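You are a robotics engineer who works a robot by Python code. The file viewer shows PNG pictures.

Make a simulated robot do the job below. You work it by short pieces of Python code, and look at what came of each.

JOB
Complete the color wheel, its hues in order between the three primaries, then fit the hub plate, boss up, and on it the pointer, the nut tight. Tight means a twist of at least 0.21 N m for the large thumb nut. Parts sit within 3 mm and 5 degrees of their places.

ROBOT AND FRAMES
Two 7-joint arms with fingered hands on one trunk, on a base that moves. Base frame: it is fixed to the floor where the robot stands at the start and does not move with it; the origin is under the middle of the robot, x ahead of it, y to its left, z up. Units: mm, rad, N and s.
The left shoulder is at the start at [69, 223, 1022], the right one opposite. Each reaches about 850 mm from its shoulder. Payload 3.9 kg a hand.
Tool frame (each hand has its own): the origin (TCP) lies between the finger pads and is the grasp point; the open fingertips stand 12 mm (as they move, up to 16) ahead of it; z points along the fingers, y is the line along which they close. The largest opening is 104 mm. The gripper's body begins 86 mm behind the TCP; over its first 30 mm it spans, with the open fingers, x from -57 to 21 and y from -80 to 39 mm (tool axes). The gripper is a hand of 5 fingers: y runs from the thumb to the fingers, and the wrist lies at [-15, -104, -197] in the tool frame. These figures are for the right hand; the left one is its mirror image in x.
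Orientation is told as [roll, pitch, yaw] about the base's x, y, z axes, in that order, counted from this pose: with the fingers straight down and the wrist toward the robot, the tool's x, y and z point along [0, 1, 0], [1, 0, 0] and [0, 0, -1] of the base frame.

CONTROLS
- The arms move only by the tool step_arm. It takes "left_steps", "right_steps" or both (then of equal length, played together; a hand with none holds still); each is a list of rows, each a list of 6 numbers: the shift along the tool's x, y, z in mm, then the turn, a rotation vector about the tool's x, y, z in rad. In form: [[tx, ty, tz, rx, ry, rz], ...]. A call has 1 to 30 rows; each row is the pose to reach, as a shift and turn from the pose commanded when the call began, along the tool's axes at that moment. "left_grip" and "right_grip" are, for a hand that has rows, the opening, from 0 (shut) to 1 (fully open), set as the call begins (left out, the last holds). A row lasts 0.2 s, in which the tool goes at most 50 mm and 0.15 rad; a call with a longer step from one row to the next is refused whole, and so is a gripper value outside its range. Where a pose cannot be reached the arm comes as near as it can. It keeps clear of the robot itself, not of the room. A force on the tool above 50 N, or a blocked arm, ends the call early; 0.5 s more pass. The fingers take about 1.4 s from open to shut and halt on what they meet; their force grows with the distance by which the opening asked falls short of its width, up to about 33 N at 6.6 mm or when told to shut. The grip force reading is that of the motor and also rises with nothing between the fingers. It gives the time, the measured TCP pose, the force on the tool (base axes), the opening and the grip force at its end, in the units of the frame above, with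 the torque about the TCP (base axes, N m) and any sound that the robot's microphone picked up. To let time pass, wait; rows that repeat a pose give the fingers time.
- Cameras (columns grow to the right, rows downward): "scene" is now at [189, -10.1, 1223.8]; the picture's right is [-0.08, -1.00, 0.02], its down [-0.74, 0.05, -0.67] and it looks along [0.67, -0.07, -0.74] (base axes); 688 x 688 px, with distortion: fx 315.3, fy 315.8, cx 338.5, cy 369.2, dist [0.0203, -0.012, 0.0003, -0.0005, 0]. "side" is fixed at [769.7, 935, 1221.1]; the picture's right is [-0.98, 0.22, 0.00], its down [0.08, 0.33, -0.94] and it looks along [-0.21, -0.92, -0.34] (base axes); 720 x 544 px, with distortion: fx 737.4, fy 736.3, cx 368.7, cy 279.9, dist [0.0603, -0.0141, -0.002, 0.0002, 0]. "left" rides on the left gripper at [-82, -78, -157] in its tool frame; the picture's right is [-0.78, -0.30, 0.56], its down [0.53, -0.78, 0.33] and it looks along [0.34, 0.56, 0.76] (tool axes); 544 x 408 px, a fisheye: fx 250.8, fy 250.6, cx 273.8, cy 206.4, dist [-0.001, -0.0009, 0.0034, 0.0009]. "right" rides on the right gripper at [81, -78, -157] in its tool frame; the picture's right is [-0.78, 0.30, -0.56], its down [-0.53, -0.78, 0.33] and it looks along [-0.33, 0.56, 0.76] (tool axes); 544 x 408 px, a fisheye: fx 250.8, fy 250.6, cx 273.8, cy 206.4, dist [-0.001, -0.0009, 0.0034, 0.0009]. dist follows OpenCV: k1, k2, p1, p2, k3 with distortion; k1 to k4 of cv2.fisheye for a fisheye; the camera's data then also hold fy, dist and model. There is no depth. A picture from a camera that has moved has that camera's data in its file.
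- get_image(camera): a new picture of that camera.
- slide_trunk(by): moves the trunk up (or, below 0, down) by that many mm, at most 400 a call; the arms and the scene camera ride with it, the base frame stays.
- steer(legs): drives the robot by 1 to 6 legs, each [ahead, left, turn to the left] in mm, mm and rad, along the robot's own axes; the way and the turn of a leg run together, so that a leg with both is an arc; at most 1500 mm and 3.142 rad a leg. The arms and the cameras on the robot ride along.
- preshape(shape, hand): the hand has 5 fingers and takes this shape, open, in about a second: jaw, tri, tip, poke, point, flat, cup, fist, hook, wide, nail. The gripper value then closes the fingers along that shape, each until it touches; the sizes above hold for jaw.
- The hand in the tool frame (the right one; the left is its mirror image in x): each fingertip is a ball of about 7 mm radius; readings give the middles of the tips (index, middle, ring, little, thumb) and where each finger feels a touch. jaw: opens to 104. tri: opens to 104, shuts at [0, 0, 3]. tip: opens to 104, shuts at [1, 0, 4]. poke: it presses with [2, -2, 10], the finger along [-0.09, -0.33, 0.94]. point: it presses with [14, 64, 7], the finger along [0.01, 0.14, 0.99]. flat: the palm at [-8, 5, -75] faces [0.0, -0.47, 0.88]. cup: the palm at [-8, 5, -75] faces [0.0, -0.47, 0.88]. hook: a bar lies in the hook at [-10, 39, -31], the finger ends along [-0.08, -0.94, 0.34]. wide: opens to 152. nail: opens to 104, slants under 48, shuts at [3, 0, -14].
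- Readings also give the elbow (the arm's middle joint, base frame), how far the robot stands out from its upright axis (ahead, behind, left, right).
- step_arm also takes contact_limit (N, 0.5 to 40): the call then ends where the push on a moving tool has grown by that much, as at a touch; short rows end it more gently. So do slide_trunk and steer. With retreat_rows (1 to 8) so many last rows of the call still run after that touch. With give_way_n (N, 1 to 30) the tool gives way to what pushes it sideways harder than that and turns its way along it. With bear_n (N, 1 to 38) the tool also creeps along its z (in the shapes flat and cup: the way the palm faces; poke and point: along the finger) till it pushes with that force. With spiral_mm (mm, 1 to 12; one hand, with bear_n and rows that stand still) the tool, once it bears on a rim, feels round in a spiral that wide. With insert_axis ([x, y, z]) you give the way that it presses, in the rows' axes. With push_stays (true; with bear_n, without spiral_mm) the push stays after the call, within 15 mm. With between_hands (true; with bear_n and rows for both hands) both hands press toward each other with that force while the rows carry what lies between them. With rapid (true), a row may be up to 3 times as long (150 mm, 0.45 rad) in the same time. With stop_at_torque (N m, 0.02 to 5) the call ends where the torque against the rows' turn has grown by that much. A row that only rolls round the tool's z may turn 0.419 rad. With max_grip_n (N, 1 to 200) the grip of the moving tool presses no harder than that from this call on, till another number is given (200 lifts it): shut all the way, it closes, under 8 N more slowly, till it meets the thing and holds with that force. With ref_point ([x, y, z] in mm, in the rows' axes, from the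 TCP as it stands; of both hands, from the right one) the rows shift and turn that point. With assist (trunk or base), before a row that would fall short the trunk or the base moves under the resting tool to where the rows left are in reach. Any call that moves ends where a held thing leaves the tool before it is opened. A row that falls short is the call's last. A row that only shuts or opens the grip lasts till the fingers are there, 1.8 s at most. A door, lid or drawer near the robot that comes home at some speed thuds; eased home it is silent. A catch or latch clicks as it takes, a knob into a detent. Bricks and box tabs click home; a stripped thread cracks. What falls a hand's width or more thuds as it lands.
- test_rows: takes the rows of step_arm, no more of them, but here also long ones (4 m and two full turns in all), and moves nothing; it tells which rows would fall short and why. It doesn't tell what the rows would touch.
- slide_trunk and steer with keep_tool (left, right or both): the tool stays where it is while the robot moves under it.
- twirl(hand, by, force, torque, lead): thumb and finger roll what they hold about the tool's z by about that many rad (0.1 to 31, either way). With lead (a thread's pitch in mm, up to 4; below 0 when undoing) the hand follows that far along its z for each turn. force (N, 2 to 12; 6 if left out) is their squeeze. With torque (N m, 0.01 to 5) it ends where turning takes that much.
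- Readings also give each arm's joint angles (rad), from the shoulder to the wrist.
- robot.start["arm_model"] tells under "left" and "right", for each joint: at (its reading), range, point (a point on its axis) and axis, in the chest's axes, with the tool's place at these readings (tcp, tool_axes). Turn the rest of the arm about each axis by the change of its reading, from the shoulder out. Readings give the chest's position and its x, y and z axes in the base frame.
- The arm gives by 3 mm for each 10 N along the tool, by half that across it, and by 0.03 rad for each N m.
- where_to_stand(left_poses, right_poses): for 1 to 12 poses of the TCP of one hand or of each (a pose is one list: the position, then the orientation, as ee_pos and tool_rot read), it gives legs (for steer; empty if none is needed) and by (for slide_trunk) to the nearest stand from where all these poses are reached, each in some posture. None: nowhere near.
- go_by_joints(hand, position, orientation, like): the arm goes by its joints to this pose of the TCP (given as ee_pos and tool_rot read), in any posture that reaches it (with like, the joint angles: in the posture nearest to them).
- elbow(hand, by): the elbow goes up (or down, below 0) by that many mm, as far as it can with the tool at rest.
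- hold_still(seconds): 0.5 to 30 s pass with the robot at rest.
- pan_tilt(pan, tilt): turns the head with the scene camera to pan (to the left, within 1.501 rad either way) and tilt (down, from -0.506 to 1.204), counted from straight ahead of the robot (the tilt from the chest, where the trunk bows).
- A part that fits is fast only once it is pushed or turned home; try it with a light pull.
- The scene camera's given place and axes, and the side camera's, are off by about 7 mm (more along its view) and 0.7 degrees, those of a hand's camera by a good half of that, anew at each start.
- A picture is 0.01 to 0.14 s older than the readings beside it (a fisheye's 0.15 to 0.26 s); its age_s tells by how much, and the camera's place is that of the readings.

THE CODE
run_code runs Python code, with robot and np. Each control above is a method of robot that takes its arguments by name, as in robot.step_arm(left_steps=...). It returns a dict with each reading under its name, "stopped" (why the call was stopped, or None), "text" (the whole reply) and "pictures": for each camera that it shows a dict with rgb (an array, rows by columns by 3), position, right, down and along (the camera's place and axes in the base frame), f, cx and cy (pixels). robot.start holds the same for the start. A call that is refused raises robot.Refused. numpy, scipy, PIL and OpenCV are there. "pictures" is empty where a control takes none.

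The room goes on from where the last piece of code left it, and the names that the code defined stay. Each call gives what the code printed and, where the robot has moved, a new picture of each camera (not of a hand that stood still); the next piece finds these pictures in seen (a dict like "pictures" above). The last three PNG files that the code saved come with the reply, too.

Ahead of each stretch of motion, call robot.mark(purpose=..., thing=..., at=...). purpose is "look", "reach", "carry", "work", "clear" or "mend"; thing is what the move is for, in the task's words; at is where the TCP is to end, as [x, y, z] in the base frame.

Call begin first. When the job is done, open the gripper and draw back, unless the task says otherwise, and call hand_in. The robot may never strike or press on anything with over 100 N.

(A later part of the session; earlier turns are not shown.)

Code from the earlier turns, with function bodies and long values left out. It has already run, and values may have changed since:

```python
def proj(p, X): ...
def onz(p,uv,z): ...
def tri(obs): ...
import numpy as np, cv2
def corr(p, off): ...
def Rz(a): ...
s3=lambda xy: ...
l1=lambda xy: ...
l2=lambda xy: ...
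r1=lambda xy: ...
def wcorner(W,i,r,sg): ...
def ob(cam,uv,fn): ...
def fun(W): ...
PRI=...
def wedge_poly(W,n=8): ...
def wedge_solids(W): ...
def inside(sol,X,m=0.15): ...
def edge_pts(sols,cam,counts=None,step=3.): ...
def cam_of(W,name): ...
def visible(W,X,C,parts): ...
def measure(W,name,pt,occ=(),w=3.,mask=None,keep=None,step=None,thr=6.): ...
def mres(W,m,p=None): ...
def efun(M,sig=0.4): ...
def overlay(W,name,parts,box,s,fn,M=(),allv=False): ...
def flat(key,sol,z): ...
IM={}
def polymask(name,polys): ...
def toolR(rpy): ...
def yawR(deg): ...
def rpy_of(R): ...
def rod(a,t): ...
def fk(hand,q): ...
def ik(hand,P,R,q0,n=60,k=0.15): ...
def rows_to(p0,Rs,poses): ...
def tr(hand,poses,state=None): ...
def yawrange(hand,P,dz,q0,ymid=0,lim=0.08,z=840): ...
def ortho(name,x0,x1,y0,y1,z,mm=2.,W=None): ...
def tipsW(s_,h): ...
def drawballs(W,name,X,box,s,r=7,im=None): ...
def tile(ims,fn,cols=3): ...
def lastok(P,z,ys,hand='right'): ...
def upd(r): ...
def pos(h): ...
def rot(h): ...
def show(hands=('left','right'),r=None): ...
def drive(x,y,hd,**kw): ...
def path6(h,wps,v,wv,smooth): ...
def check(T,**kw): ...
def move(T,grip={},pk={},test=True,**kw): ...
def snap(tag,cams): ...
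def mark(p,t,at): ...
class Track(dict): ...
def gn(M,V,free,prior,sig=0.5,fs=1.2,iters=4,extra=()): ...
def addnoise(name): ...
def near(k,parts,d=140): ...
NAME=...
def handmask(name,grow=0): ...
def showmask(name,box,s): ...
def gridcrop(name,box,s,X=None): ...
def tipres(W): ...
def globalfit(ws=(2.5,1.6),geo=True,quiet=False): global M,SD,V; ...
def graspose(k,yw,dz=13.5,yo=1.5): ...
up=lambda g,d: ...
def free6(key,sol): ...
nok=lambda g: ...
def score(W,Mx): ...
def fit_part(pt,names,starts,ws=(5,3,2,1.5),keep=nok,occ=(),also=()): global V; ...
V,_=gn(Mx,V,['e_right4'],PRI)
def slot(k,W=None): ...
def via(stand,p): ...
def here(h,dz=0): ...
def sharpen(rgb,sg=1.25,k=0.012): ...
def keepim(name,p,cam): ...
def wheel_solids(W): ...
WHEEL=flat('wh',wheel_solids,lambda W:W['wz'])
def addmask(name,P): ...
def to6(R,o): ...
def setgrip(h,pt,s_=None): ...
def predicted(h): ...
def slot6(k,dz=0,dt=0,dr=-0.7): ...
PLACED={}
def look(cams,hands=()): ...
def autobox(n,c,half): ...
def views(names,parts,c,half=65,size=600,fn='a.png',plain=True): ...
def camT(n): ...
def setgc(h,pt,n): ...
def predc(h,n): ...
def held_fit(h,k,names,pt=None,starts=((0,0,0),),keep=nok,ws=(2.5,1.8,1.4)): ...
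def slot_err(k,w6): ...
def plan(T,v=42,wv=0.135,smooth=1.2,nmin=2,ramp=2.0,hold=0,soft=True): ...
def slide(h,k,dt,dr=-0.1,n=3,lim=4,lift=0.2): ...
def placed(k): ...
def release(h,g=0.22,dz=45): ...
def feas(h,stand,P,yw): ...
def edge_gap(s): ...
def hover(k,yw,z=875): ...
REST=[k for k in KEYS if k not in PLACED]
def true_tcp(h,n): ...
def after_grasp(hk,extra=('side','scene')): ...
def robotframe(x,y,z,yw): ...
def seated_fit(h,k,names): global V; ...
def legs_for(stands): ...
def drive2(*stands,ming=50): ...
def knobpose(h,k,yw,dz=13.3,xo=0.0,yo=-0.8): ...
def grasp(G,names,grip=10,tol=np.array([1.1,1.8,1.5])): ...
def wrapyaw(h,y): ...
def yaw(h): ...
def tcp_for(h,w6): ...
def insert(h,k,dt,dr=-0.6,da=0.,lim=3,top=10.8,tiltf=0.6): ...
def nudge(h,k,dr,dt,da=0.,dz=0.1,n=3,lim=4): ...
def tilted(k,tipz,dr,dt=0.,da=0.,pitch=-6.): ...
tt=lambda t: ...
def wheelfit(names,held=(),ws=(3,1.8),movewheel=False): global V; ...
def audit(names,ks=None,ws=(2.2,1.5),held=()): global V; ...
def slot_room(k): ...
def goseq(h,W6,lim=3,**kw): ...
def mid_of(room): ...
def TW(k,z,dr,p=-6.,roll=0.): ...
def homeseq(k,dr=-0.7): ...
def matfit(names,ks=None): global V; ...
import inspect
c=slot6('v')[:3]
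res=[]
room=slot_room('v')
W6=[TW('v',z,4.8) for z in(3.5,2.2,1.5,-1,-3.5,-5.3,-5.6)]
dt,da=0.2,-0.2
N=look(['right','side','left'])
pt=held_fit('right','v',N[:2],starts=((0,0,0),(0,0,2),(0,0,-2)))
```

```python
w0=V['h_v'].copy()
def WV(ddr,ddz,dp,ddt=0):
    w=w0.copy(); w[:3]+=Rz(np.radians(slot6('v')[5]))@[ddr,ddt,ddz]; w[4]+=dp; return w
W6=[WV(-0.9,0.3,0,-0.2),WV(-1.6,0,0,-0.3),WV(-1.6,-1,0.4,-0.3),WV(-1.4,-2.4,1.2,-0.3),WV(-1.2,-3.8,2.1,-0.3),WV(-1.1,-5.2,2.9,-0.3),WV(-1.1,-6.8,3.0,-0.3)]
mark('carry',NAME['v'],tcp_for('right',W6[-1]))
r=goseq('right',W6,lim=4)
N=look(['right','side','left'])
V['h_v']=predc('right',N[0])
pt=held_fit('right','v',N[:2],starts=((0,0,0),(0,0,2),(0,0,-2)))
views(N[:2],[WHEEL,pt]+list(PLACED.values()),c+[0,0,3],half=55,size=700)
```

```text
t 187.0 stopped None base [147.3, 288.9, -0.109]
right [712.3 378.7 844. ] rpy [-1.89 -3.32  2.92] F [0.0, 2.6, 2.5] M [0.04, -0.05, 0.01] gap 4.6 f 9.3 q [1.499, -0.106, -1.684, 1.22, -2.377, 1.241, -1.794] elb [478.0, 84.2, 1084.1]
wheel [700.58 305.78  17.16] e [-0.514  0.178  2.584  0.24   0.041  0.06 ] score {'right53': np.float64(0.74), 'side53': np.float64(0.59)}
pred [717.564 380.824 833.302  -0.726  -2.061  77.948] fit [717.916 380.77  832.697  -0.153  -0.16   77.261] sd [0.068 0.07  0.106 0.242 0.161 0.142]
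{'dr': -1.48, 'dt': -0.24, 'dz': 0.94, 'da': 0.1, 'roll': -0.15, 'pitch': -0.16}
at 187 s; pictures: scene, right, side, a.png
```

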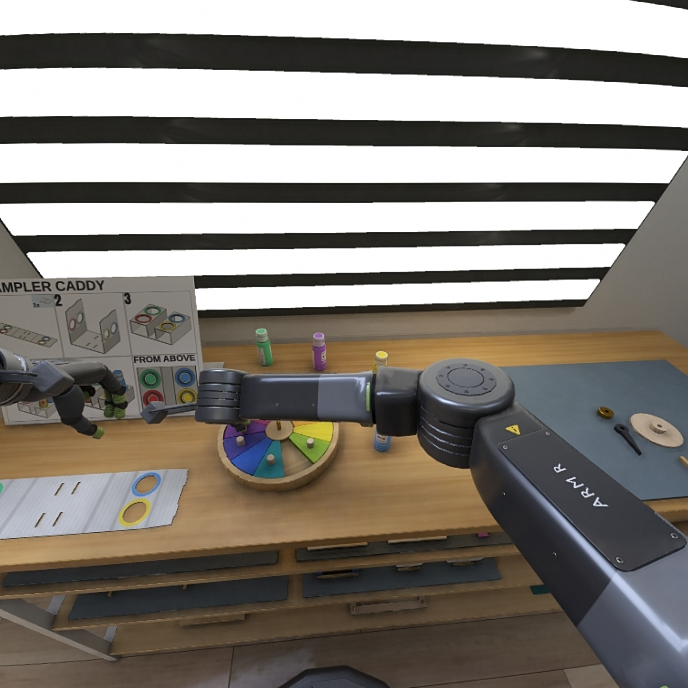

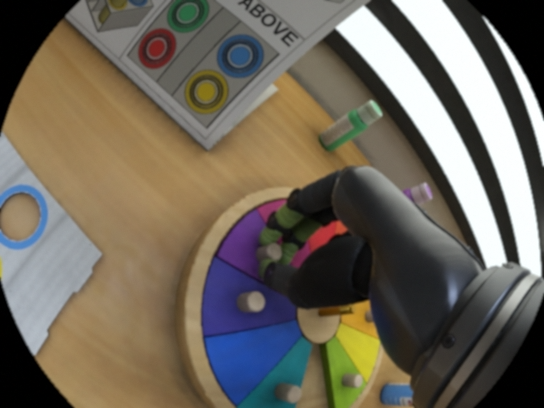

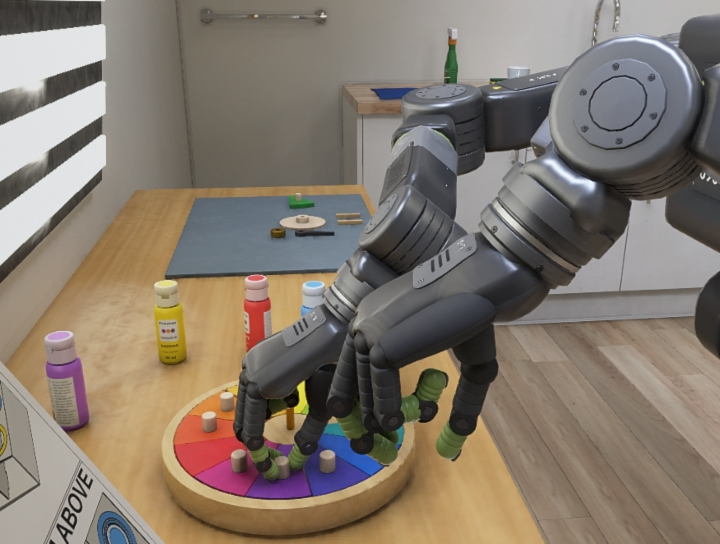

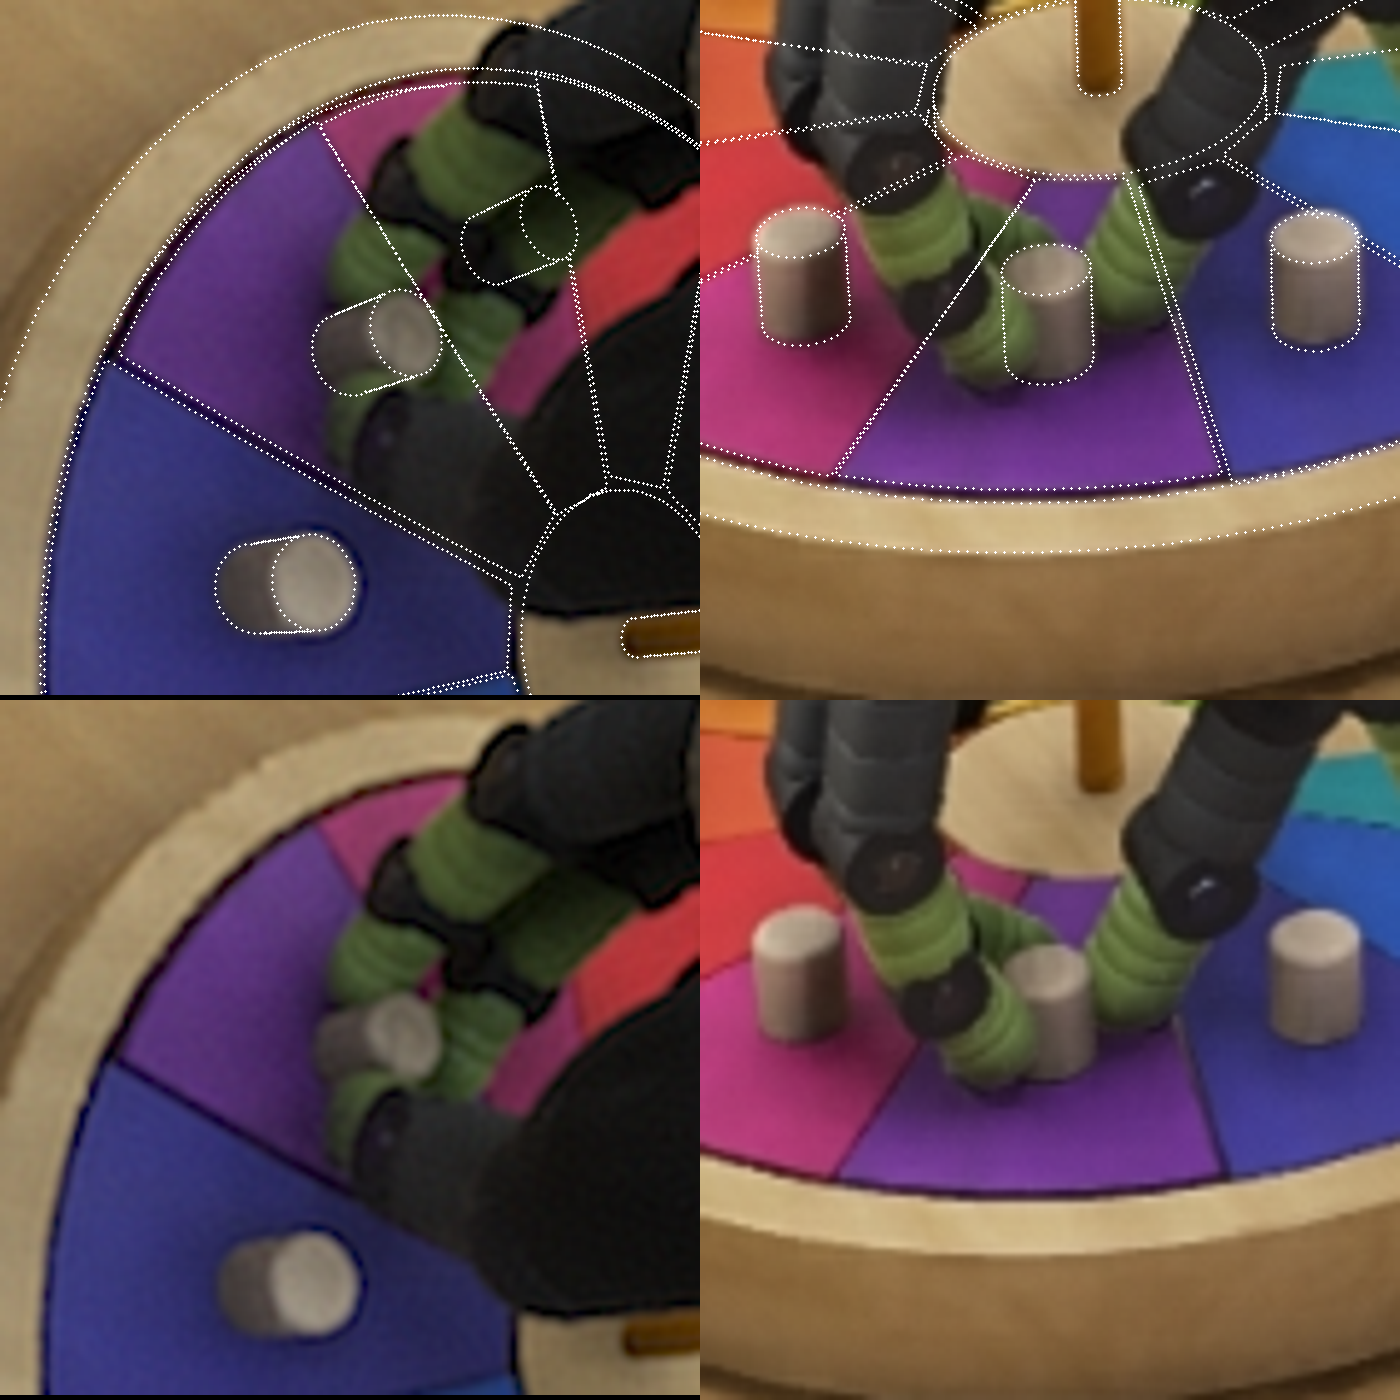

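```python
mark('clear',NAME['v'],pos('right')+[0,0,45])
release('right',0.19); placed('v')
show(['right'])
N=look(['right','side','left'])
wheelfit(N,ws=(4,2.5,1.6)); audit(N,['v','rv','bv'])
views(N[:2],[WHEEL]+list(PLACED.values()),c+[0,-10,3],half=75,size=700)
```

```text
t 189.6 stopped None base [147.3, 288.9, -0.109]
right [710.4 379.5 887.9] rpy [-2.18 -3.15  2.69] F [-0.2, 0.4, -0.3] M [-0.04, 0.01, 0.0] gap 19.4 f 0.1 q [1.573, -0.103, -1.639, 1.255, -2.309, 1.306, -1.819] elb [480.7, 85.6, 1103.4]
v {'dr': -2.03, 'dt': -0.08, 'dz': 0.0, 'da': 0.08, 'roll': 0.0, 'pitch': 0.0}
rv {'dr': -1.06, 'dt': -1.6, 'dz': 0.0, 'da': 0.13, 'roll': 0.0, 'pitch': 0.0}
bv {'dr': -0.27, 'dt': 0.39, 'dz': 0.0, 'da': -0.37, 'roll': 0.0, 'pitch': 0.0}
at 190 s; pictures: scene, right, side, a.png
```

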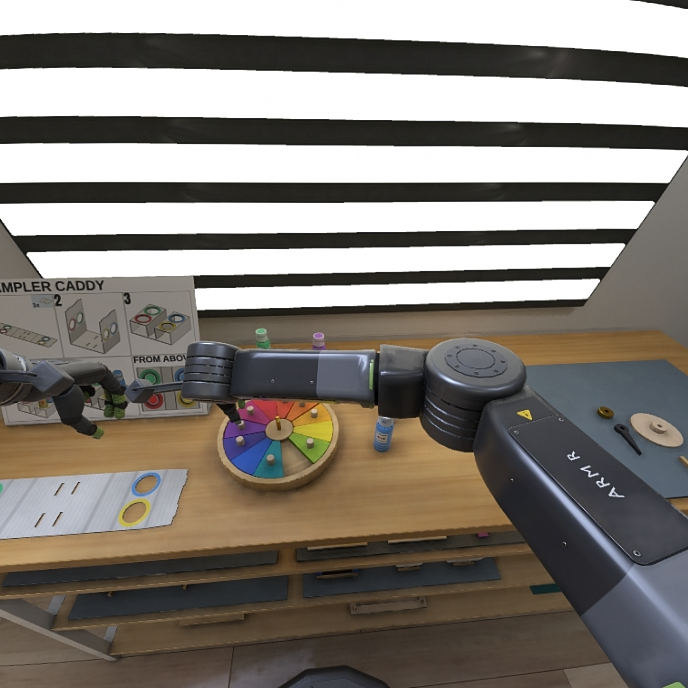

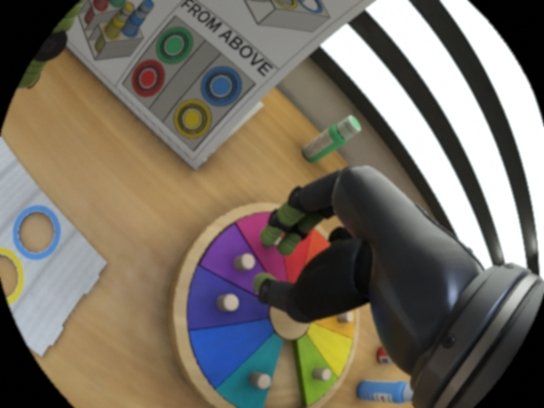

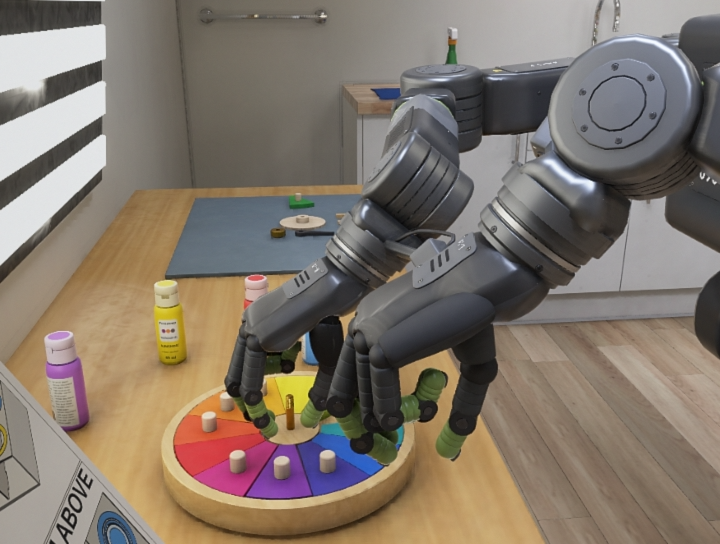

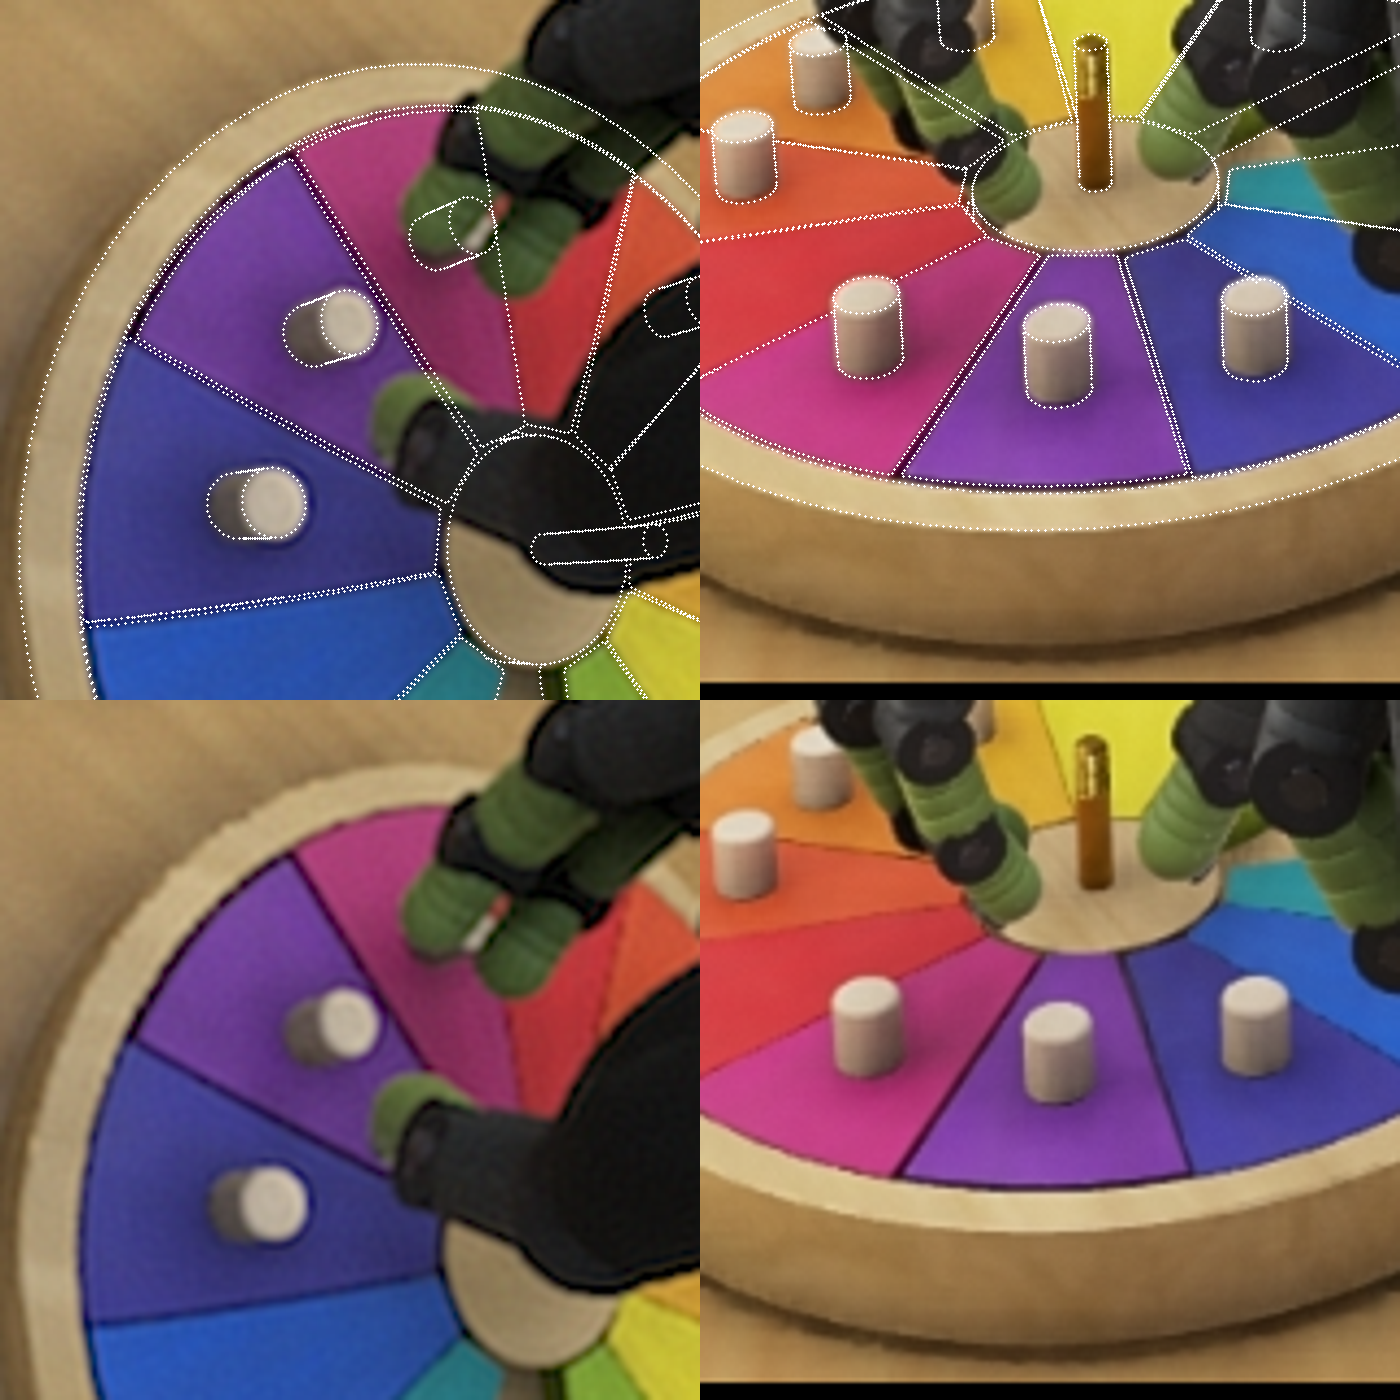

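```python
P=np.array([590,-460,815.])
cands=[]
for n,im in IM.items():
    try:
        cm=cam_of(V,n); u=np.array(proj(cm,P)).ravel(); d=np.linalg.norm(cm['position']-P)
        H,W_=im['rgb'].shape[:2]
        if 20<u[0]<W_-20 and 20<u[1]<H-20 and d<800: cands.append((d/cm['f'],n,u.round(),round(d)))
    except Exception as e: print(n,e); break
cands.sort(key=lambda x:x[0])
for c_ in cands[:30]: print(c_)
print(IM['left43'].keys())
```

```text
(np.float64(0.7306325352492814), 'right20', array([ 25., 255.]), 183)
(np.float64(0.732829322094678), 'right19', array([ 35., 252.]), 184)
(np.float64(0.7328933406876221), 'right16', array([ 35., 252.]), 184)
(np.float64(0.7334203027190538), 'right18', array([ 35., 252.]), 184)
(np.float64(0.7334255781293251), 'right17', array([ 35., 252.]), 184)
(np.float64(0.7840117656132156), 'left3', array([464., 177.]), 197)
(np.float64(0.8345289381960125), 'right15', array([ 46., 262.]), 209)
(np.float64(0.950921831796985), 'left2', array([462., 194.]), 238)
(np.float64(0.9629801276630342), 'right30', array([ 24., 104.]), 242)
(np.float64(0.9633282875619974), 'right31', array([ 24., 103.]), 242)
(np.float64(1.0097056232919603), 'right4', array([93., 74.]), 253)
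(np.float64(1.0215611137431548), 'right3', array([94., 78.]), 256)
(np.float64(1.0402269950732872), 'right29', array([ 30., 130.]), 261)
(np.float64(1.0748125693706454), 'left41', array([209., 381.]), 270)
(np.float64(1.0758770776105997), 'left42', array([209., 379.]), 270)
(np.float64(1.1265355058925641), 'right2', array([ 93., 106.]), 283)
(np.float64(1.1517840872882328), 'left40', array([232., 373.]), 289)
(np.float64(1.2214458207796683), 'left43', array([398., 314.]), 306)
(np.float64(2.0638123691336685), 'scene18', array([259., 448.]), 651)
(np.float64(2.0675722833982406), 'right0', array([290., 214.]), 519)
(np.float64(2.074842328190783), 'scene15', array([259., 450.]), 654)
(np.float64(2.0943072441335087), 'scene40', array([232., 462.]), 660)
(np.float64(2.1000427006739426), 'scene43', array([233., 462.]), 662)
(np.float64(2.1169535251640843), 'scene29', array([245., 448.]), 667)
(np.float64(2.2086353607930924), 'scene2', array([296., 413.]), 696)
(np.float64(2.2126823219460134), 'scene1', array([296., 413.]), 698)
(np.float64(2.238364525008111), 'left1', array([347., 254.]), 561)
(np.float64(2.3060096599116595), 'scene0', array([553., 346.]), 727)
(np.float64(2.3876219025739545), 'right5', array([383., 387.]), 599)
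(np.float64(2.478825793400005), 'right1', array([ 90., 108.]), 622)
dict_keys(['position', 'right', 'down', 'along', 'f', 'cx', 'cy', 'fy', 'dist', 'model', 'age_s', 'rgb', 'cam', 'raw', 'st', 'mask'])
at 190 s; pictures: none, as the robot has not moved
```

```python
ns=['left3','left2','left43','right15','right16','right4']
ims=[]
for n in ns:
    b=autobox(n,P,95); ims.append(gridcrop(n,b,640/(b[2]-b[0]))); print(n,b)
tile(ims,'a.png',3)
print({k:v for k,v in V.items() if not k.startswith('e_')})
print([k for k in V if k.startswith('e_')])
```

```text
left3 (342, 55, 585, 298)
left2 (362, 94, 562, 294)
left43 (320, 237, 476, 392)
right15 (-68, 148, 160, 376)
right16 (-95, 123, 164, 382)
right4 (-1, -20, 187, 168)
{'c_scene': array([ 0.515,  1.87 ,  1.207,  0.086,  0.044, -0.319]), 'c_side': array([ 0.548, -0.059,  0.796, -0.358,  0.321, -0.033]), 'c_left': array([ 2.578, -3.451, -1.122,  0.084,  0.081,  0.112]), 'c_right': array([-0.723, -4.008,  5.471, -0.207,  0.033,  0.015]), 'wc': array([699.47 , 308.367]), 'wa': 17.211421292877443, 'wz': 832.3838525595064, 'r0': np.float64(30.724677157106257), 'r1': np.float64(110.16863627956869), 'gap': 0.63, 'zstud': 870.8194981943559, 'zk': 834.6312826958776, 'zmat': 809.1151849177189, 'p_bv': array([ 777.268, -305.065]), 'p_yg': array([ 690.491, -282.669]), 'p_rv': array([ 726.339, -413.575]), 'p_ro': array([ 727.219, -560.935]), 'p_v': array([ 749.794, -674.148]), 'p_o': array([ 675.725, -682.988]), 'p_g': array([ 560.264, -648.234]), 'p_bg': array([ 556.904, -306.763]), 'p_hub': array([ 572.881, -495.062,  824.751]), 'p_nut': array([ 630.729, -417.418,  823.397]), 'p_m1': array([ 834.231, -244.562]), 'p_m2': array([ 457.042, -205.673]), 'zb': 904.4984546270292, 'p_b1': array([642.269, 102.882]), 'p_b2': array([709.163,  65.462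]), 'p_b3': array([918.296, 193.269]), 'th': 9.0105310935803, 'rk': np.float64(78.45053317849448), 'kr': 6.61874411514446, 'kh': 15.646922713972558, 'Ri': 110.60818702388485, 'Ro': 121.6529574946114, 'dzr': -0.4196496359990371, 'hr': 28.0, 'Rh': 27.655526312437537, 'dzh': 0.30158538060445583, 'Rs': 3.6260568066804484, 'hs': 36.334008680011216, 'wh': array([700.58, 305.78,  17.16]), 'w_bv': array([ 777.585, -306.094,  -74.002]), 'w_yg': array([ 686.968, -281.344,    4.382]), 'w_rv': array([ 726.279, -414.338, -145.565]), 'w_ro': array([ 730.955, -560.787,  130.436]), 'w_o': array([ 675.888, -683.132,   89.927]), 'w_g': array([ 560.278, -648.366,   98.662]), 'w_bg': array([ 557.58 , -307.054,  116.57 ]), 'w_yo': array([ 479.35 , -652.376, -105.18 ]), 'w_v': array([ 749.326, -674.655,   86.036]), 'h_bg': array([623.292, 323.874, 832.279,   0.255,   0.115, 167.68 ]), 'h_yo': array([724.052, 231.106, 832.167,  -0.017,  -0.263, -74.234]), 'r0p': 30.475679197351997, 'r1p': 111.13249572193179, 'gapp': 0.630591541697682, 'thp': 9.6333193578851, 's_bg': array([624.125, 323.452, 167.095]), 's_yo': array([722.689, 230.522, -74.241]), 'h_yg': array([ 648.182,  248.592,  832.109,   -1.234,   -0.5  , -133.955]), 'h_ro': array([777.925, 288.146, 831.82 ,  -0.016,   0.002, -11.572]), 's_yg': array([ 648.027,  247.818, -132.818]), 's_ro': array([777.318, 288.096, -12.284]), 'h_bv': array([677.71 , 381.071, 831.808,   0.003,  -0.013, 106.633]), 'h_o': array([757.657, 253.802, 832.432,  -1.744,  -0.696, -42.306]), 's_bv': array([677.144, 380.365, 106.792]), 's_o': array([758.836, 252.97 , -43.752]), 'h_rv': array([754.267, 363.344, 831.829,  -0.003,  -0.003,  47.263]), 'h_v': array([717.916, 380.77 , 832.697,  -0.153,  -0.16 ,  77.261]), 's_rv': array([754.374, 361.437,  47.291]), 's_v': array([717.646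, 380.274,  77.244])}
['e_scene0', 'e_right0', 'e_left0', 'e_scene1', 'e_left1', 'e_right1', 'e_left2', 'e_right2', 'e_left3', 'e_right3', 'e_right4', 'e_left5', 'e_right5', 'e_scene5', 'e_left6', 'e_scene6', 'e_left7', 'e_scene7', 'e_left8', 'e_scene8', 'e_left9', 'e_scene9', 'e_left10', 'e_scene10', 'e_right11', 'e_scene11', 'e_left11', 'e_right12', 'e_scene12', 'e_right13', 'e_scene13', 'e_right14', 'e_scene14', 'e_left15', 'e_right15', 'e_scene15', 'e_left16', 'e_right16', 'e_left17', 'e_right17', 'e_left18', 'e_scene18', 'e_right18', 'e_left19', 'e_right19', 'e_left20', 'e_right20', 'e_left21', 'e_scene21', 'e_left22', 'e_scene22', 'e_left23', 'e_scene23', 'e_right24', 'e_scene24', 'e_right25', 'e_scene25', 'e_right26', 'e_scene26', 'e_right27', 'e_scene27', 'e_right28', 'e_scene28', 'e_left29', 'e_right29', 'e_scene29', 'e_left30', 'e_right30', 'e_left31', 'e_right31', 'e_left32', 'e_scene32', 'e_left33', 'e_scene33', 'e_left34', 'e_scene34', 'e_right35', 'e_scene35', 'e_right36', 'e_scene36', 'e_right37', 'e_scene37', 'e_right38', 'e_scene38', 'e_right39', 'e_scene39', 'e_left40', 'e_right40', 'e_scene40', 'e_left41', 'e_right41', 'e_left42', 'e_right42', 'e_left43', 'e_scene43', 'e_left44', 'e_scene44', 'e_left45', 'e_scene45', 'e_left46', 'e_scene46', 'e_left47', 'e_scene47', 'e_left48', 'e_scene48', 'e_left49', 'e_scene49', 'e_right50', 'e_scene50', 'e_left50', 'e_right51', 'e_left51', 'e_right52', 'e_left52', 'e_right53', 'e_left53', 'e_right54', 'e_left54']
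at 190 s; pictures: a.png
```

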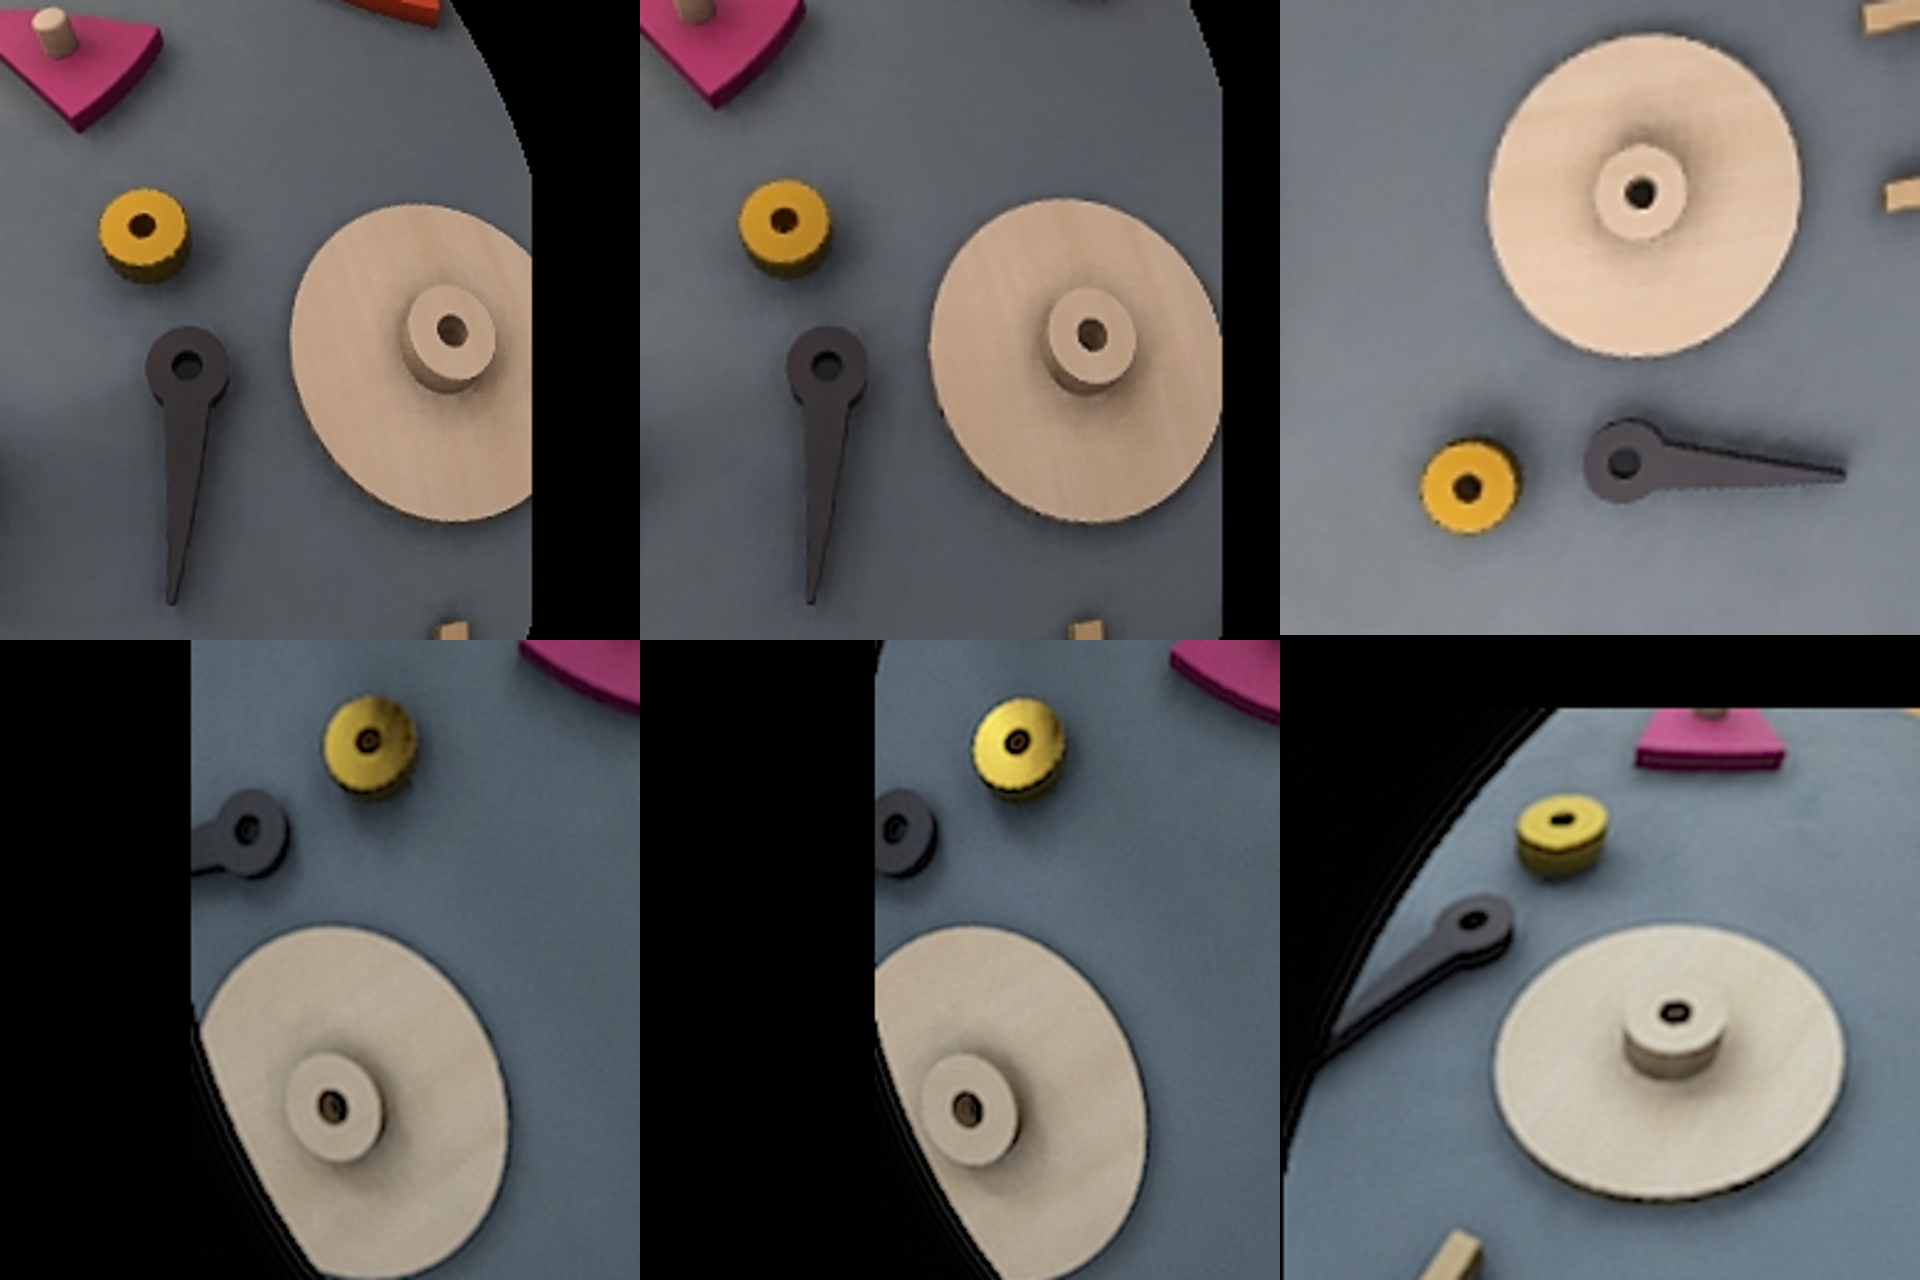

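```python
cm=cam_of(V,'left43')
o=edge_pts([('ring',4,12,0,10),('cyl',0,0,40,-3,0),('prism',np.array([[0,-6],[60,-1],[60,1],[0,6.]]),0,5)],np.array([100,50,300.]))
print(type(o),len(o)); 
for a in o: print(type(a), getattr(a,'shape',None), (a[:3] if hasattr(a,'__getitem__') and not isinstance(a,dict) else a))
import collections
for a in o:
    try: print(collections.Counter(map(tuple,a)).most_common(30) if np.array(a).dtype.kind=='i' else '')
    except Exception as e: print(e)
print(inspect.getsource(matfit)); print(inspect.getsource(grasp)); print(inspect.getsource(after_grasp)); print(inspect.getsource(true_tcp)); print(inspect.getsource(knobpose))
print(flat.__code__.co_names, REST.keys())
```

```text
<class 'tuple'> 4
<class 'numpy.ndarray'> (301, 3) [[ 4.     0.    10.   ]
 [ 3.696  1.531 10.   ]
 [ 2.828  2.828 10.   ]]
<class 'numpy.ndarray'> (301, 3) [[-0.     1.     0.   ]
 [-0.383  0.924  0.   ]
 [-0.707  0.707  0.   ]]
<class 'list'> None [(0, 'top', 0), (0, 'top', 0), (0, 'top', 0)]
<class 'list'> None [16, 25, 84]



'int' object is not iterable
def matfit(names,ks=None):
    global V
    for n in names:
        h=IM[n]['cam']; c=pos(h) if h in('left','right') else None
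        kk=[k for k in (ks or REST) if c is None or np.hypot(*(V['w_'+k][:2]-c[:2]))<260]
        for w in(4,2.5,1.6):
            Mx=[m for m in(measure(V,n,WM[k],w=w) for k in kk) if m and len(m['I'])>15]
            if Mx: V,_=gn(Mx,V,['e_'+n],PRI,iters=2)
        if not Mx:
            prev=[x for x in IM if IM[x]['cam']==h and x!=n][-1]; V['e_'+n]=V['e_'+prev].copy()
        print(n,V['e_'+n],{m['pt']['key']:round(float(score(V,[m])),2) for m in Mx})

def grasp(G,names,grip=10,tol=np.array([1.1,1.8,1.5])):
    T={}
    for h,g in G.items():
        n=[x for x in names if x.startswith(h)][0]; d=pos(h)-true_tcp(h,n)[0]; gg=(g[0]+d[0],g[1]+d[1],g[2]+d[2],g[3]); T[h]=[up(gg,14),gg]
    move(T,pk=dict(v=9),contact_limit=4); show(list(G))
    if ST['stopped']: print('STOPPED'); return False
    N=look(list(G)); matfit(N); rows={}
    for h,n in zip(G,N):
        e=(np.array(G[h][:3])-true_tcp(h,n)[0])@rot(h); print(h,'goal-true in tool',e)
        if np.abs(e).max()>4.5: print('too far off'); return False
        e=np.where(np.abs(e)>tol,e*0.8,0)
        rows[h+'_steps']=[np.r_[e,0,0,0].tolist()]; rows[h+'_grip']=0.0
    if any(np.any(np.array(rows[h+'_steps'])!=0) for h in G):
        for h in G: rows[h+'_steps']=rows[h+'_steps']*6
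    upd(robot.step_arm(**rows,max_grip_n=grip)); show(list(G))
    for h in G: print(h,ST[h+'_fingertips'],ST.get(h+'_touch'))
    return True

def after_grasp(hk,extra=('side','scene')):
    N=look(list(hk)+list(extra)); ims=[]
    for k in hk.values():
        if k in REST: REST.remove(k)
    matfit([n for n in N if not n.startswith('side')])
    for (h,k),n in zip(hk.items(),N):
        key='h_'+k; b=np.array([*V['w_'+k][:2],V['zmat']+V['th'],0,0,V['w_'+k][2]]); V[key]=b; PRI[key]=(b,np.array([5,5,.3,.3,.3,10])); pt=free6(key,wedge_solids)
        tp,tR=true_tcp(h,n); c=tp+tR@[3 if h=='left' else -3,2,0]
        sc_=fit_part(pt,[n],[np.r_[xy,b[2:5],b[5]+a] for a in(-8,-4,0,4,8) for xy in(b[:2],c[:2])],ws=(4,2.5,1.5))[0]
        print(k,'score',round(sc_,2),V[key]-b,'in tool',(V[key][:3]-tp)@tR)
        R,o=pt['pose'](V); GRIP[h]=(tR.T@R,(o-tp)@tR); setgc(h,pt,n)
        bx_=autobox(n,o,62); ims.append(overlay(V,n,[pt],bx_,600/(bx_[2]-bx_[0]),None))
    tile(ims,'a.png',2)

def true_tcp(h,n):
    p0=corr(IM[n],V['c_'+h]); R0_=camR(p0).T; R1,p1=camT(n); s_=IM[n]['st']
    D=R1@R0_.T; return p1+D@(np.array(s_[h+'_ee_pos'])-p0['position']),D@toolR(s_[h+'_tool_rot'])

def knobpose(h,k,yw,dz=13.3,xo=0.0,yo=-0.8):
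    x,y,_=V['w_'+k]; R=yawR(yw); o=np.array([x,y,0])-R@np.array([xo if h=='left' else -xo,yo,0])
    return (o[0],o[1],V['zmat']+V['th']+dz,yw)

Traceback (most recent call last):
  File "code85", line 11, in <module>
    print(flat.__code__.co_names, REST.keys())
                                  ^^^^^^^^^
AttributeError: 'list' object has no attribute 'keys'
at 190 s; pictures: none, as the robot has not moved
```

```python
print(collections.Counter(o[2]).most_common(40))
def hub_solids(W): return [('cyl',0,0,W['hRp'],0,W['htp']),('ring',W['hrh'],W['hRb'],W['htp'],W['hhb'])]
def nut_solids(W): return [('ring',W['nrh'],W['nR'],0,W['nh'])]
def ptr_solids(W):
    x0=np.sqrt(W['pR']**2-W['pw0']**2)-0.5
    return [('ring',W['prh'],W['pR'],0,W['ph']),('prism',np.array([[x0,-W['pw0']],[W['pL'],-W['pw1']],[W['pL'],W['pw1']],[x0,W['pw0']]]),0,W['ph2'])]
V.update(hRp=45.,htp=3.,hrh=4.2,hRb=12.5,hhb=14.,nrh=3.8,nR=13.,nh=13.,prh=4.2,pR=11.5,ph=6.,ph2=6.,pw0=6.3,pw1=1.3,pL=62.)
# rough centres by hand from left43 / left3
def px(n,b,s,u): return np.array([b[0]+u[0]/s-0.5+0.5/s,b[1]+u[1]/s-0.5+0.5/s])
b43=(320,237,476,392); s43=640/156; b3=(342,55,585,298); s3_=640/243
c43=cam_of(V,'left43'); c3=cam_of(V,'left3')
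for nm,u43,u3 in (('hub',(361,192),(452,330)),('ptr',(345,463),(187,365)),('nut',(188,488),(143,225)),('tip',(565,474),(173,602))):
    X=tri([c43,c3],[px('left43',b43,s43,u43),px('left3',b3,s3_,u3)]) if False else None
    print(nm,[np.round(onz(c,px(0,b,s,u),z),1) for z in(815,823) for c,b,s,u in((c43,b43,s43,u43),(c3,b3,s3_,u3))])
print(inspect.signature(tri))
```

```text
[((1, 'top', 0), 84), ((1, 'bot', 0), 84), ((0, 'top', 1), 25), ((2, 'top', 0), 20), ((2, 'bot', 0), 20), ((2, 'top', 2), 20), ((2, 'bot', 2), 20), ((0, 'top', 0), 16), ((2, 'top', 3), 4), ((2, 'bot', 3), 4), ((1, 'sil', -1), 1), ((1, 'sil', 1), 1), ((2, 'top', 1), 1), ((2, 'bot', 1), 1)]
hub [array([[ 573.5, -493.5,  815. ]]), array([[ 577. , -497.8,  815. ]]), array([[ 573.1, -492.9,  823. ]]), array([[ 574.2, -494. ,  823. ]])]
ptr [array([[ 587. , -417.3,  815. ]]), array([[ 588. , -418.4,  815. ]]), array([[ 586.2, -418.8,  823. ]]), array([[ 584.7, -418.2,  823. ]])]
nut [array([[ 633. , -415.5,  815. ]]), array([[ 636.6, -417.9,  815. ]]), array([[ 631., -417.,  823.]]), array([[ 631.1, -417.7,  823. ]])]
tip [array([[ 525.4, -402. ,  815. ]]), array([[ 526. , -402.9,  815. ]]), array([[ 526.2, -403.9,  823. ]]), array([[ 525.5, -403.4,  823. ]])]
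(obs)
at 190 s; pictures: none, as the robot has not moved
```

```python
def hub_solids(W): return [('cyl',0,0,W['hRp'],0,W['htp']),('cyl',0,0,W['hRb'],W['htp'],W['hhb']),('cyl',0,0,W['hrh'],W['hhb']-0.02,W['hhb'])]
def nut_solids(W): return [('cyl',0,0,W['nR'],0,W['nh']),('cyl',0,0,W['nrh'],W['nh']-0.02,W['nh'])]
def ptr_solids(W):
    x0=8.
    return [('cyl',0,0,W['pR'],0,W['ph']),('cyl',0,0,W['prh'],W['ph']-0.02,W['ph']),('prism',np.array([[x0,-W['pw0']],[W['pL'],-W['pw1']],[W['pL'],W['pw1']],[x0,W['pw0']]]),0,W['ph2'])]
V['w_hub']=np.array([573.4,-493.3,0.]); V['w_nut']=np.array([631,-417.3,0.]); V['w_ptr']=np.array([587.4,-417.9,166.])
V.update(hRp=46.,htp=3.,hrh=4.2,hRb=12.5,hhb=14.,nrh=3.8,nR=13.,nh=13.,prh=4.2,pR=12.,ph=6.,ph2=6.,pw0=6.5,pw1=1.5,pL=63.)
SM={'hub':flat('w_hub',hub_solids,lambda W:W['zmat']),'nut':flat('w_nut',nut_solids,lambda W:W['zmat']),'ptr':flat('w_ptr',ptr_solids,lambda W:W['zmat'])}
dims=['hRp','htp','hrh','hRb','hhb','nrh','nR','nh','prh','pR','ph','ph2','pw0','pw1','pL']
ns=['left3','left2','left43','left41','left40','right15','right16','right4','right2','right29']
for d in dims: PRI[d]=(V[d],3.)
for k_ in SM: PRI['w_'+k_]=(V['w_'+k_].copy(),np.array([5,5,5. if k_=='ptr' else 0.01]))
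keepS=lambda g: not(g[1]!='top' and g[0]==KH)
HOLE={'hub':2,'nut':1,'ptr':1}
def kp(k_):
    def f(g):
        if g[0]==HOLE[k_] and g[1]!='top': return False
        if k_=='ptr' and g[0]==2 and g[2]==3: return False
        return True
    return f
Vsave=dict(V)
for w in(5,4,3,2.2,1.6,1.4):
    Mx=[m for m in(measure(V,n,p,w=w,keep=kp(k_),step=2.) for n in ns for k_,p in SM.items()) if m]
    V,sd_=gn(Mx,V,dims+['w_'+k_ for k_ in SM]+(['e_'+n for n in ns if not n in('left3','left2')] if w<3.5 else []),PRI,iters=2,fs=max(1.2,w/1.5))
print({d:(round(float(V[d]),2),round(float(np.ravel(sd_[d])[0]),2)) for d in dims}); print([V['w_'+k_] for k_ in SM])
print({(m['name'],m['pt']['key']):round(float(score(V,[m])),2) for m in Mx})
print({n:V['e_'+n]-Vsave['e_'+n] for n in ns})
ims=[]
for n in ['left3','left43','left41','right16','right4','right29']:
    b=autobox(n,np.array([585,-455,815.]),80); ims.append(overlay(V,n,list(SM.values()),b,640/(b[2]-b[0]),None))
tile(ims,'a.png',3)
```

```text
{'hRp': (46.16, 0.03), 'htp': (3.86, 0.08), 'hrh': (4.15, 0.04), 'hRb': (12.96, 0.02), 'hhb': (14.75, 0.09), 'nrh': (3.93, 0.05), 'nR': (13.56, 0.03), 'nh': (12.35, 0.08), 'prh': (4.25, 0.04), 'pR': (12.12, 0.03), 'ph': (6.41, 0.08), 'ph2': (6.39, 0.11), 'pw0': (7.17, 0.06), 'pw1': (1.21, 0.06), 'pL': (64.22, 0.18)}
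[array([ 573.662, -493.688,    0.   ]), array([ 631.868, -417.457,    0.   ]), array([ 587.52 , -418.375,  165.379])]
{('left3', 'w_hub'): 0.76, ('left3', 'w_nut'): 0.74, ('left3', 'w_ptr'): 0.7, ('left2', 'w_hub'): 0.79, ('left2', 'w_nut'): 0.85, ('left2', 'w_ptr'): 0.67, ('left43', 'w_hub'): 0.94, ('left43', 'w_nut'): 0.87, ('left43', 'w_ptr'): 0.73, ('left41', 'w_hub'): 0.78, ('left41', 'w_nut'): 0.82, ('left41', 'w_ptr'): 0.7, ('left40', 'w_hub'): 0.78, ('left40', 'w_nut'): 0.83, ('left40', 'w_ptr'): 0.71, ('right15', 'w_hub'): 0.92, ('right15', 'w_nut'): 0.76, ('right15', 'w_ptr'): 0.74, ('right16', 'w_hub'): 0.89, ('right16', 'w_nut'): 0.78, ('right16', 'w_ptr'): 0.84, ('right4', 'w_hub'): 0.81, ('right4', 'w_nut'): 0.7, ('right4', 'w_ptr'): 0.82, ('right2', 'w_hub'): 0.74, ('right2', 'w_nut'): 0.72, ('right2', 'w_ptr'): 0.81, ('right29', 'w_hub'): 0.77, ('right29', 'w_nut'): 0.73, ('right29', 'w_ptr'): 0.75}
{'left3': array([0., 0., 0., 0., 0., 0.]), 'left2': array([0., 0., 0., 0., 0., 0.]), 'left43': array([ 0.157, -0.444,  0.342, -0.012, -0.146, -0.104]), 'left41': array([ 0.833,  0.118, -0.958,  0.015,  0.166,  0.151]), 'left40': array([ 0.586, -0.24 ,  0.42 , -0.018,  0.212,  0.083]), 'right15': array([-0.063, -0.084,  0.329, -0.07 ,  0.152, -0.085]), 'right16': array([ 0.316, -0.12 ,  0.57 , -0.118,  0.04 , -0.079]), 'right4': array([ 0.2  , -0.356,  1.136, -0.038,  0.084, -0.141]), 'right2': array([ 0.198, -0.225,  0.419, -0.033,  0.107, -0.136]), 'right29': array([ 0.295, -0.125, -0.557, -0.061,  0.202, -0.089])}
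at 190 s; pictures: a.png
```

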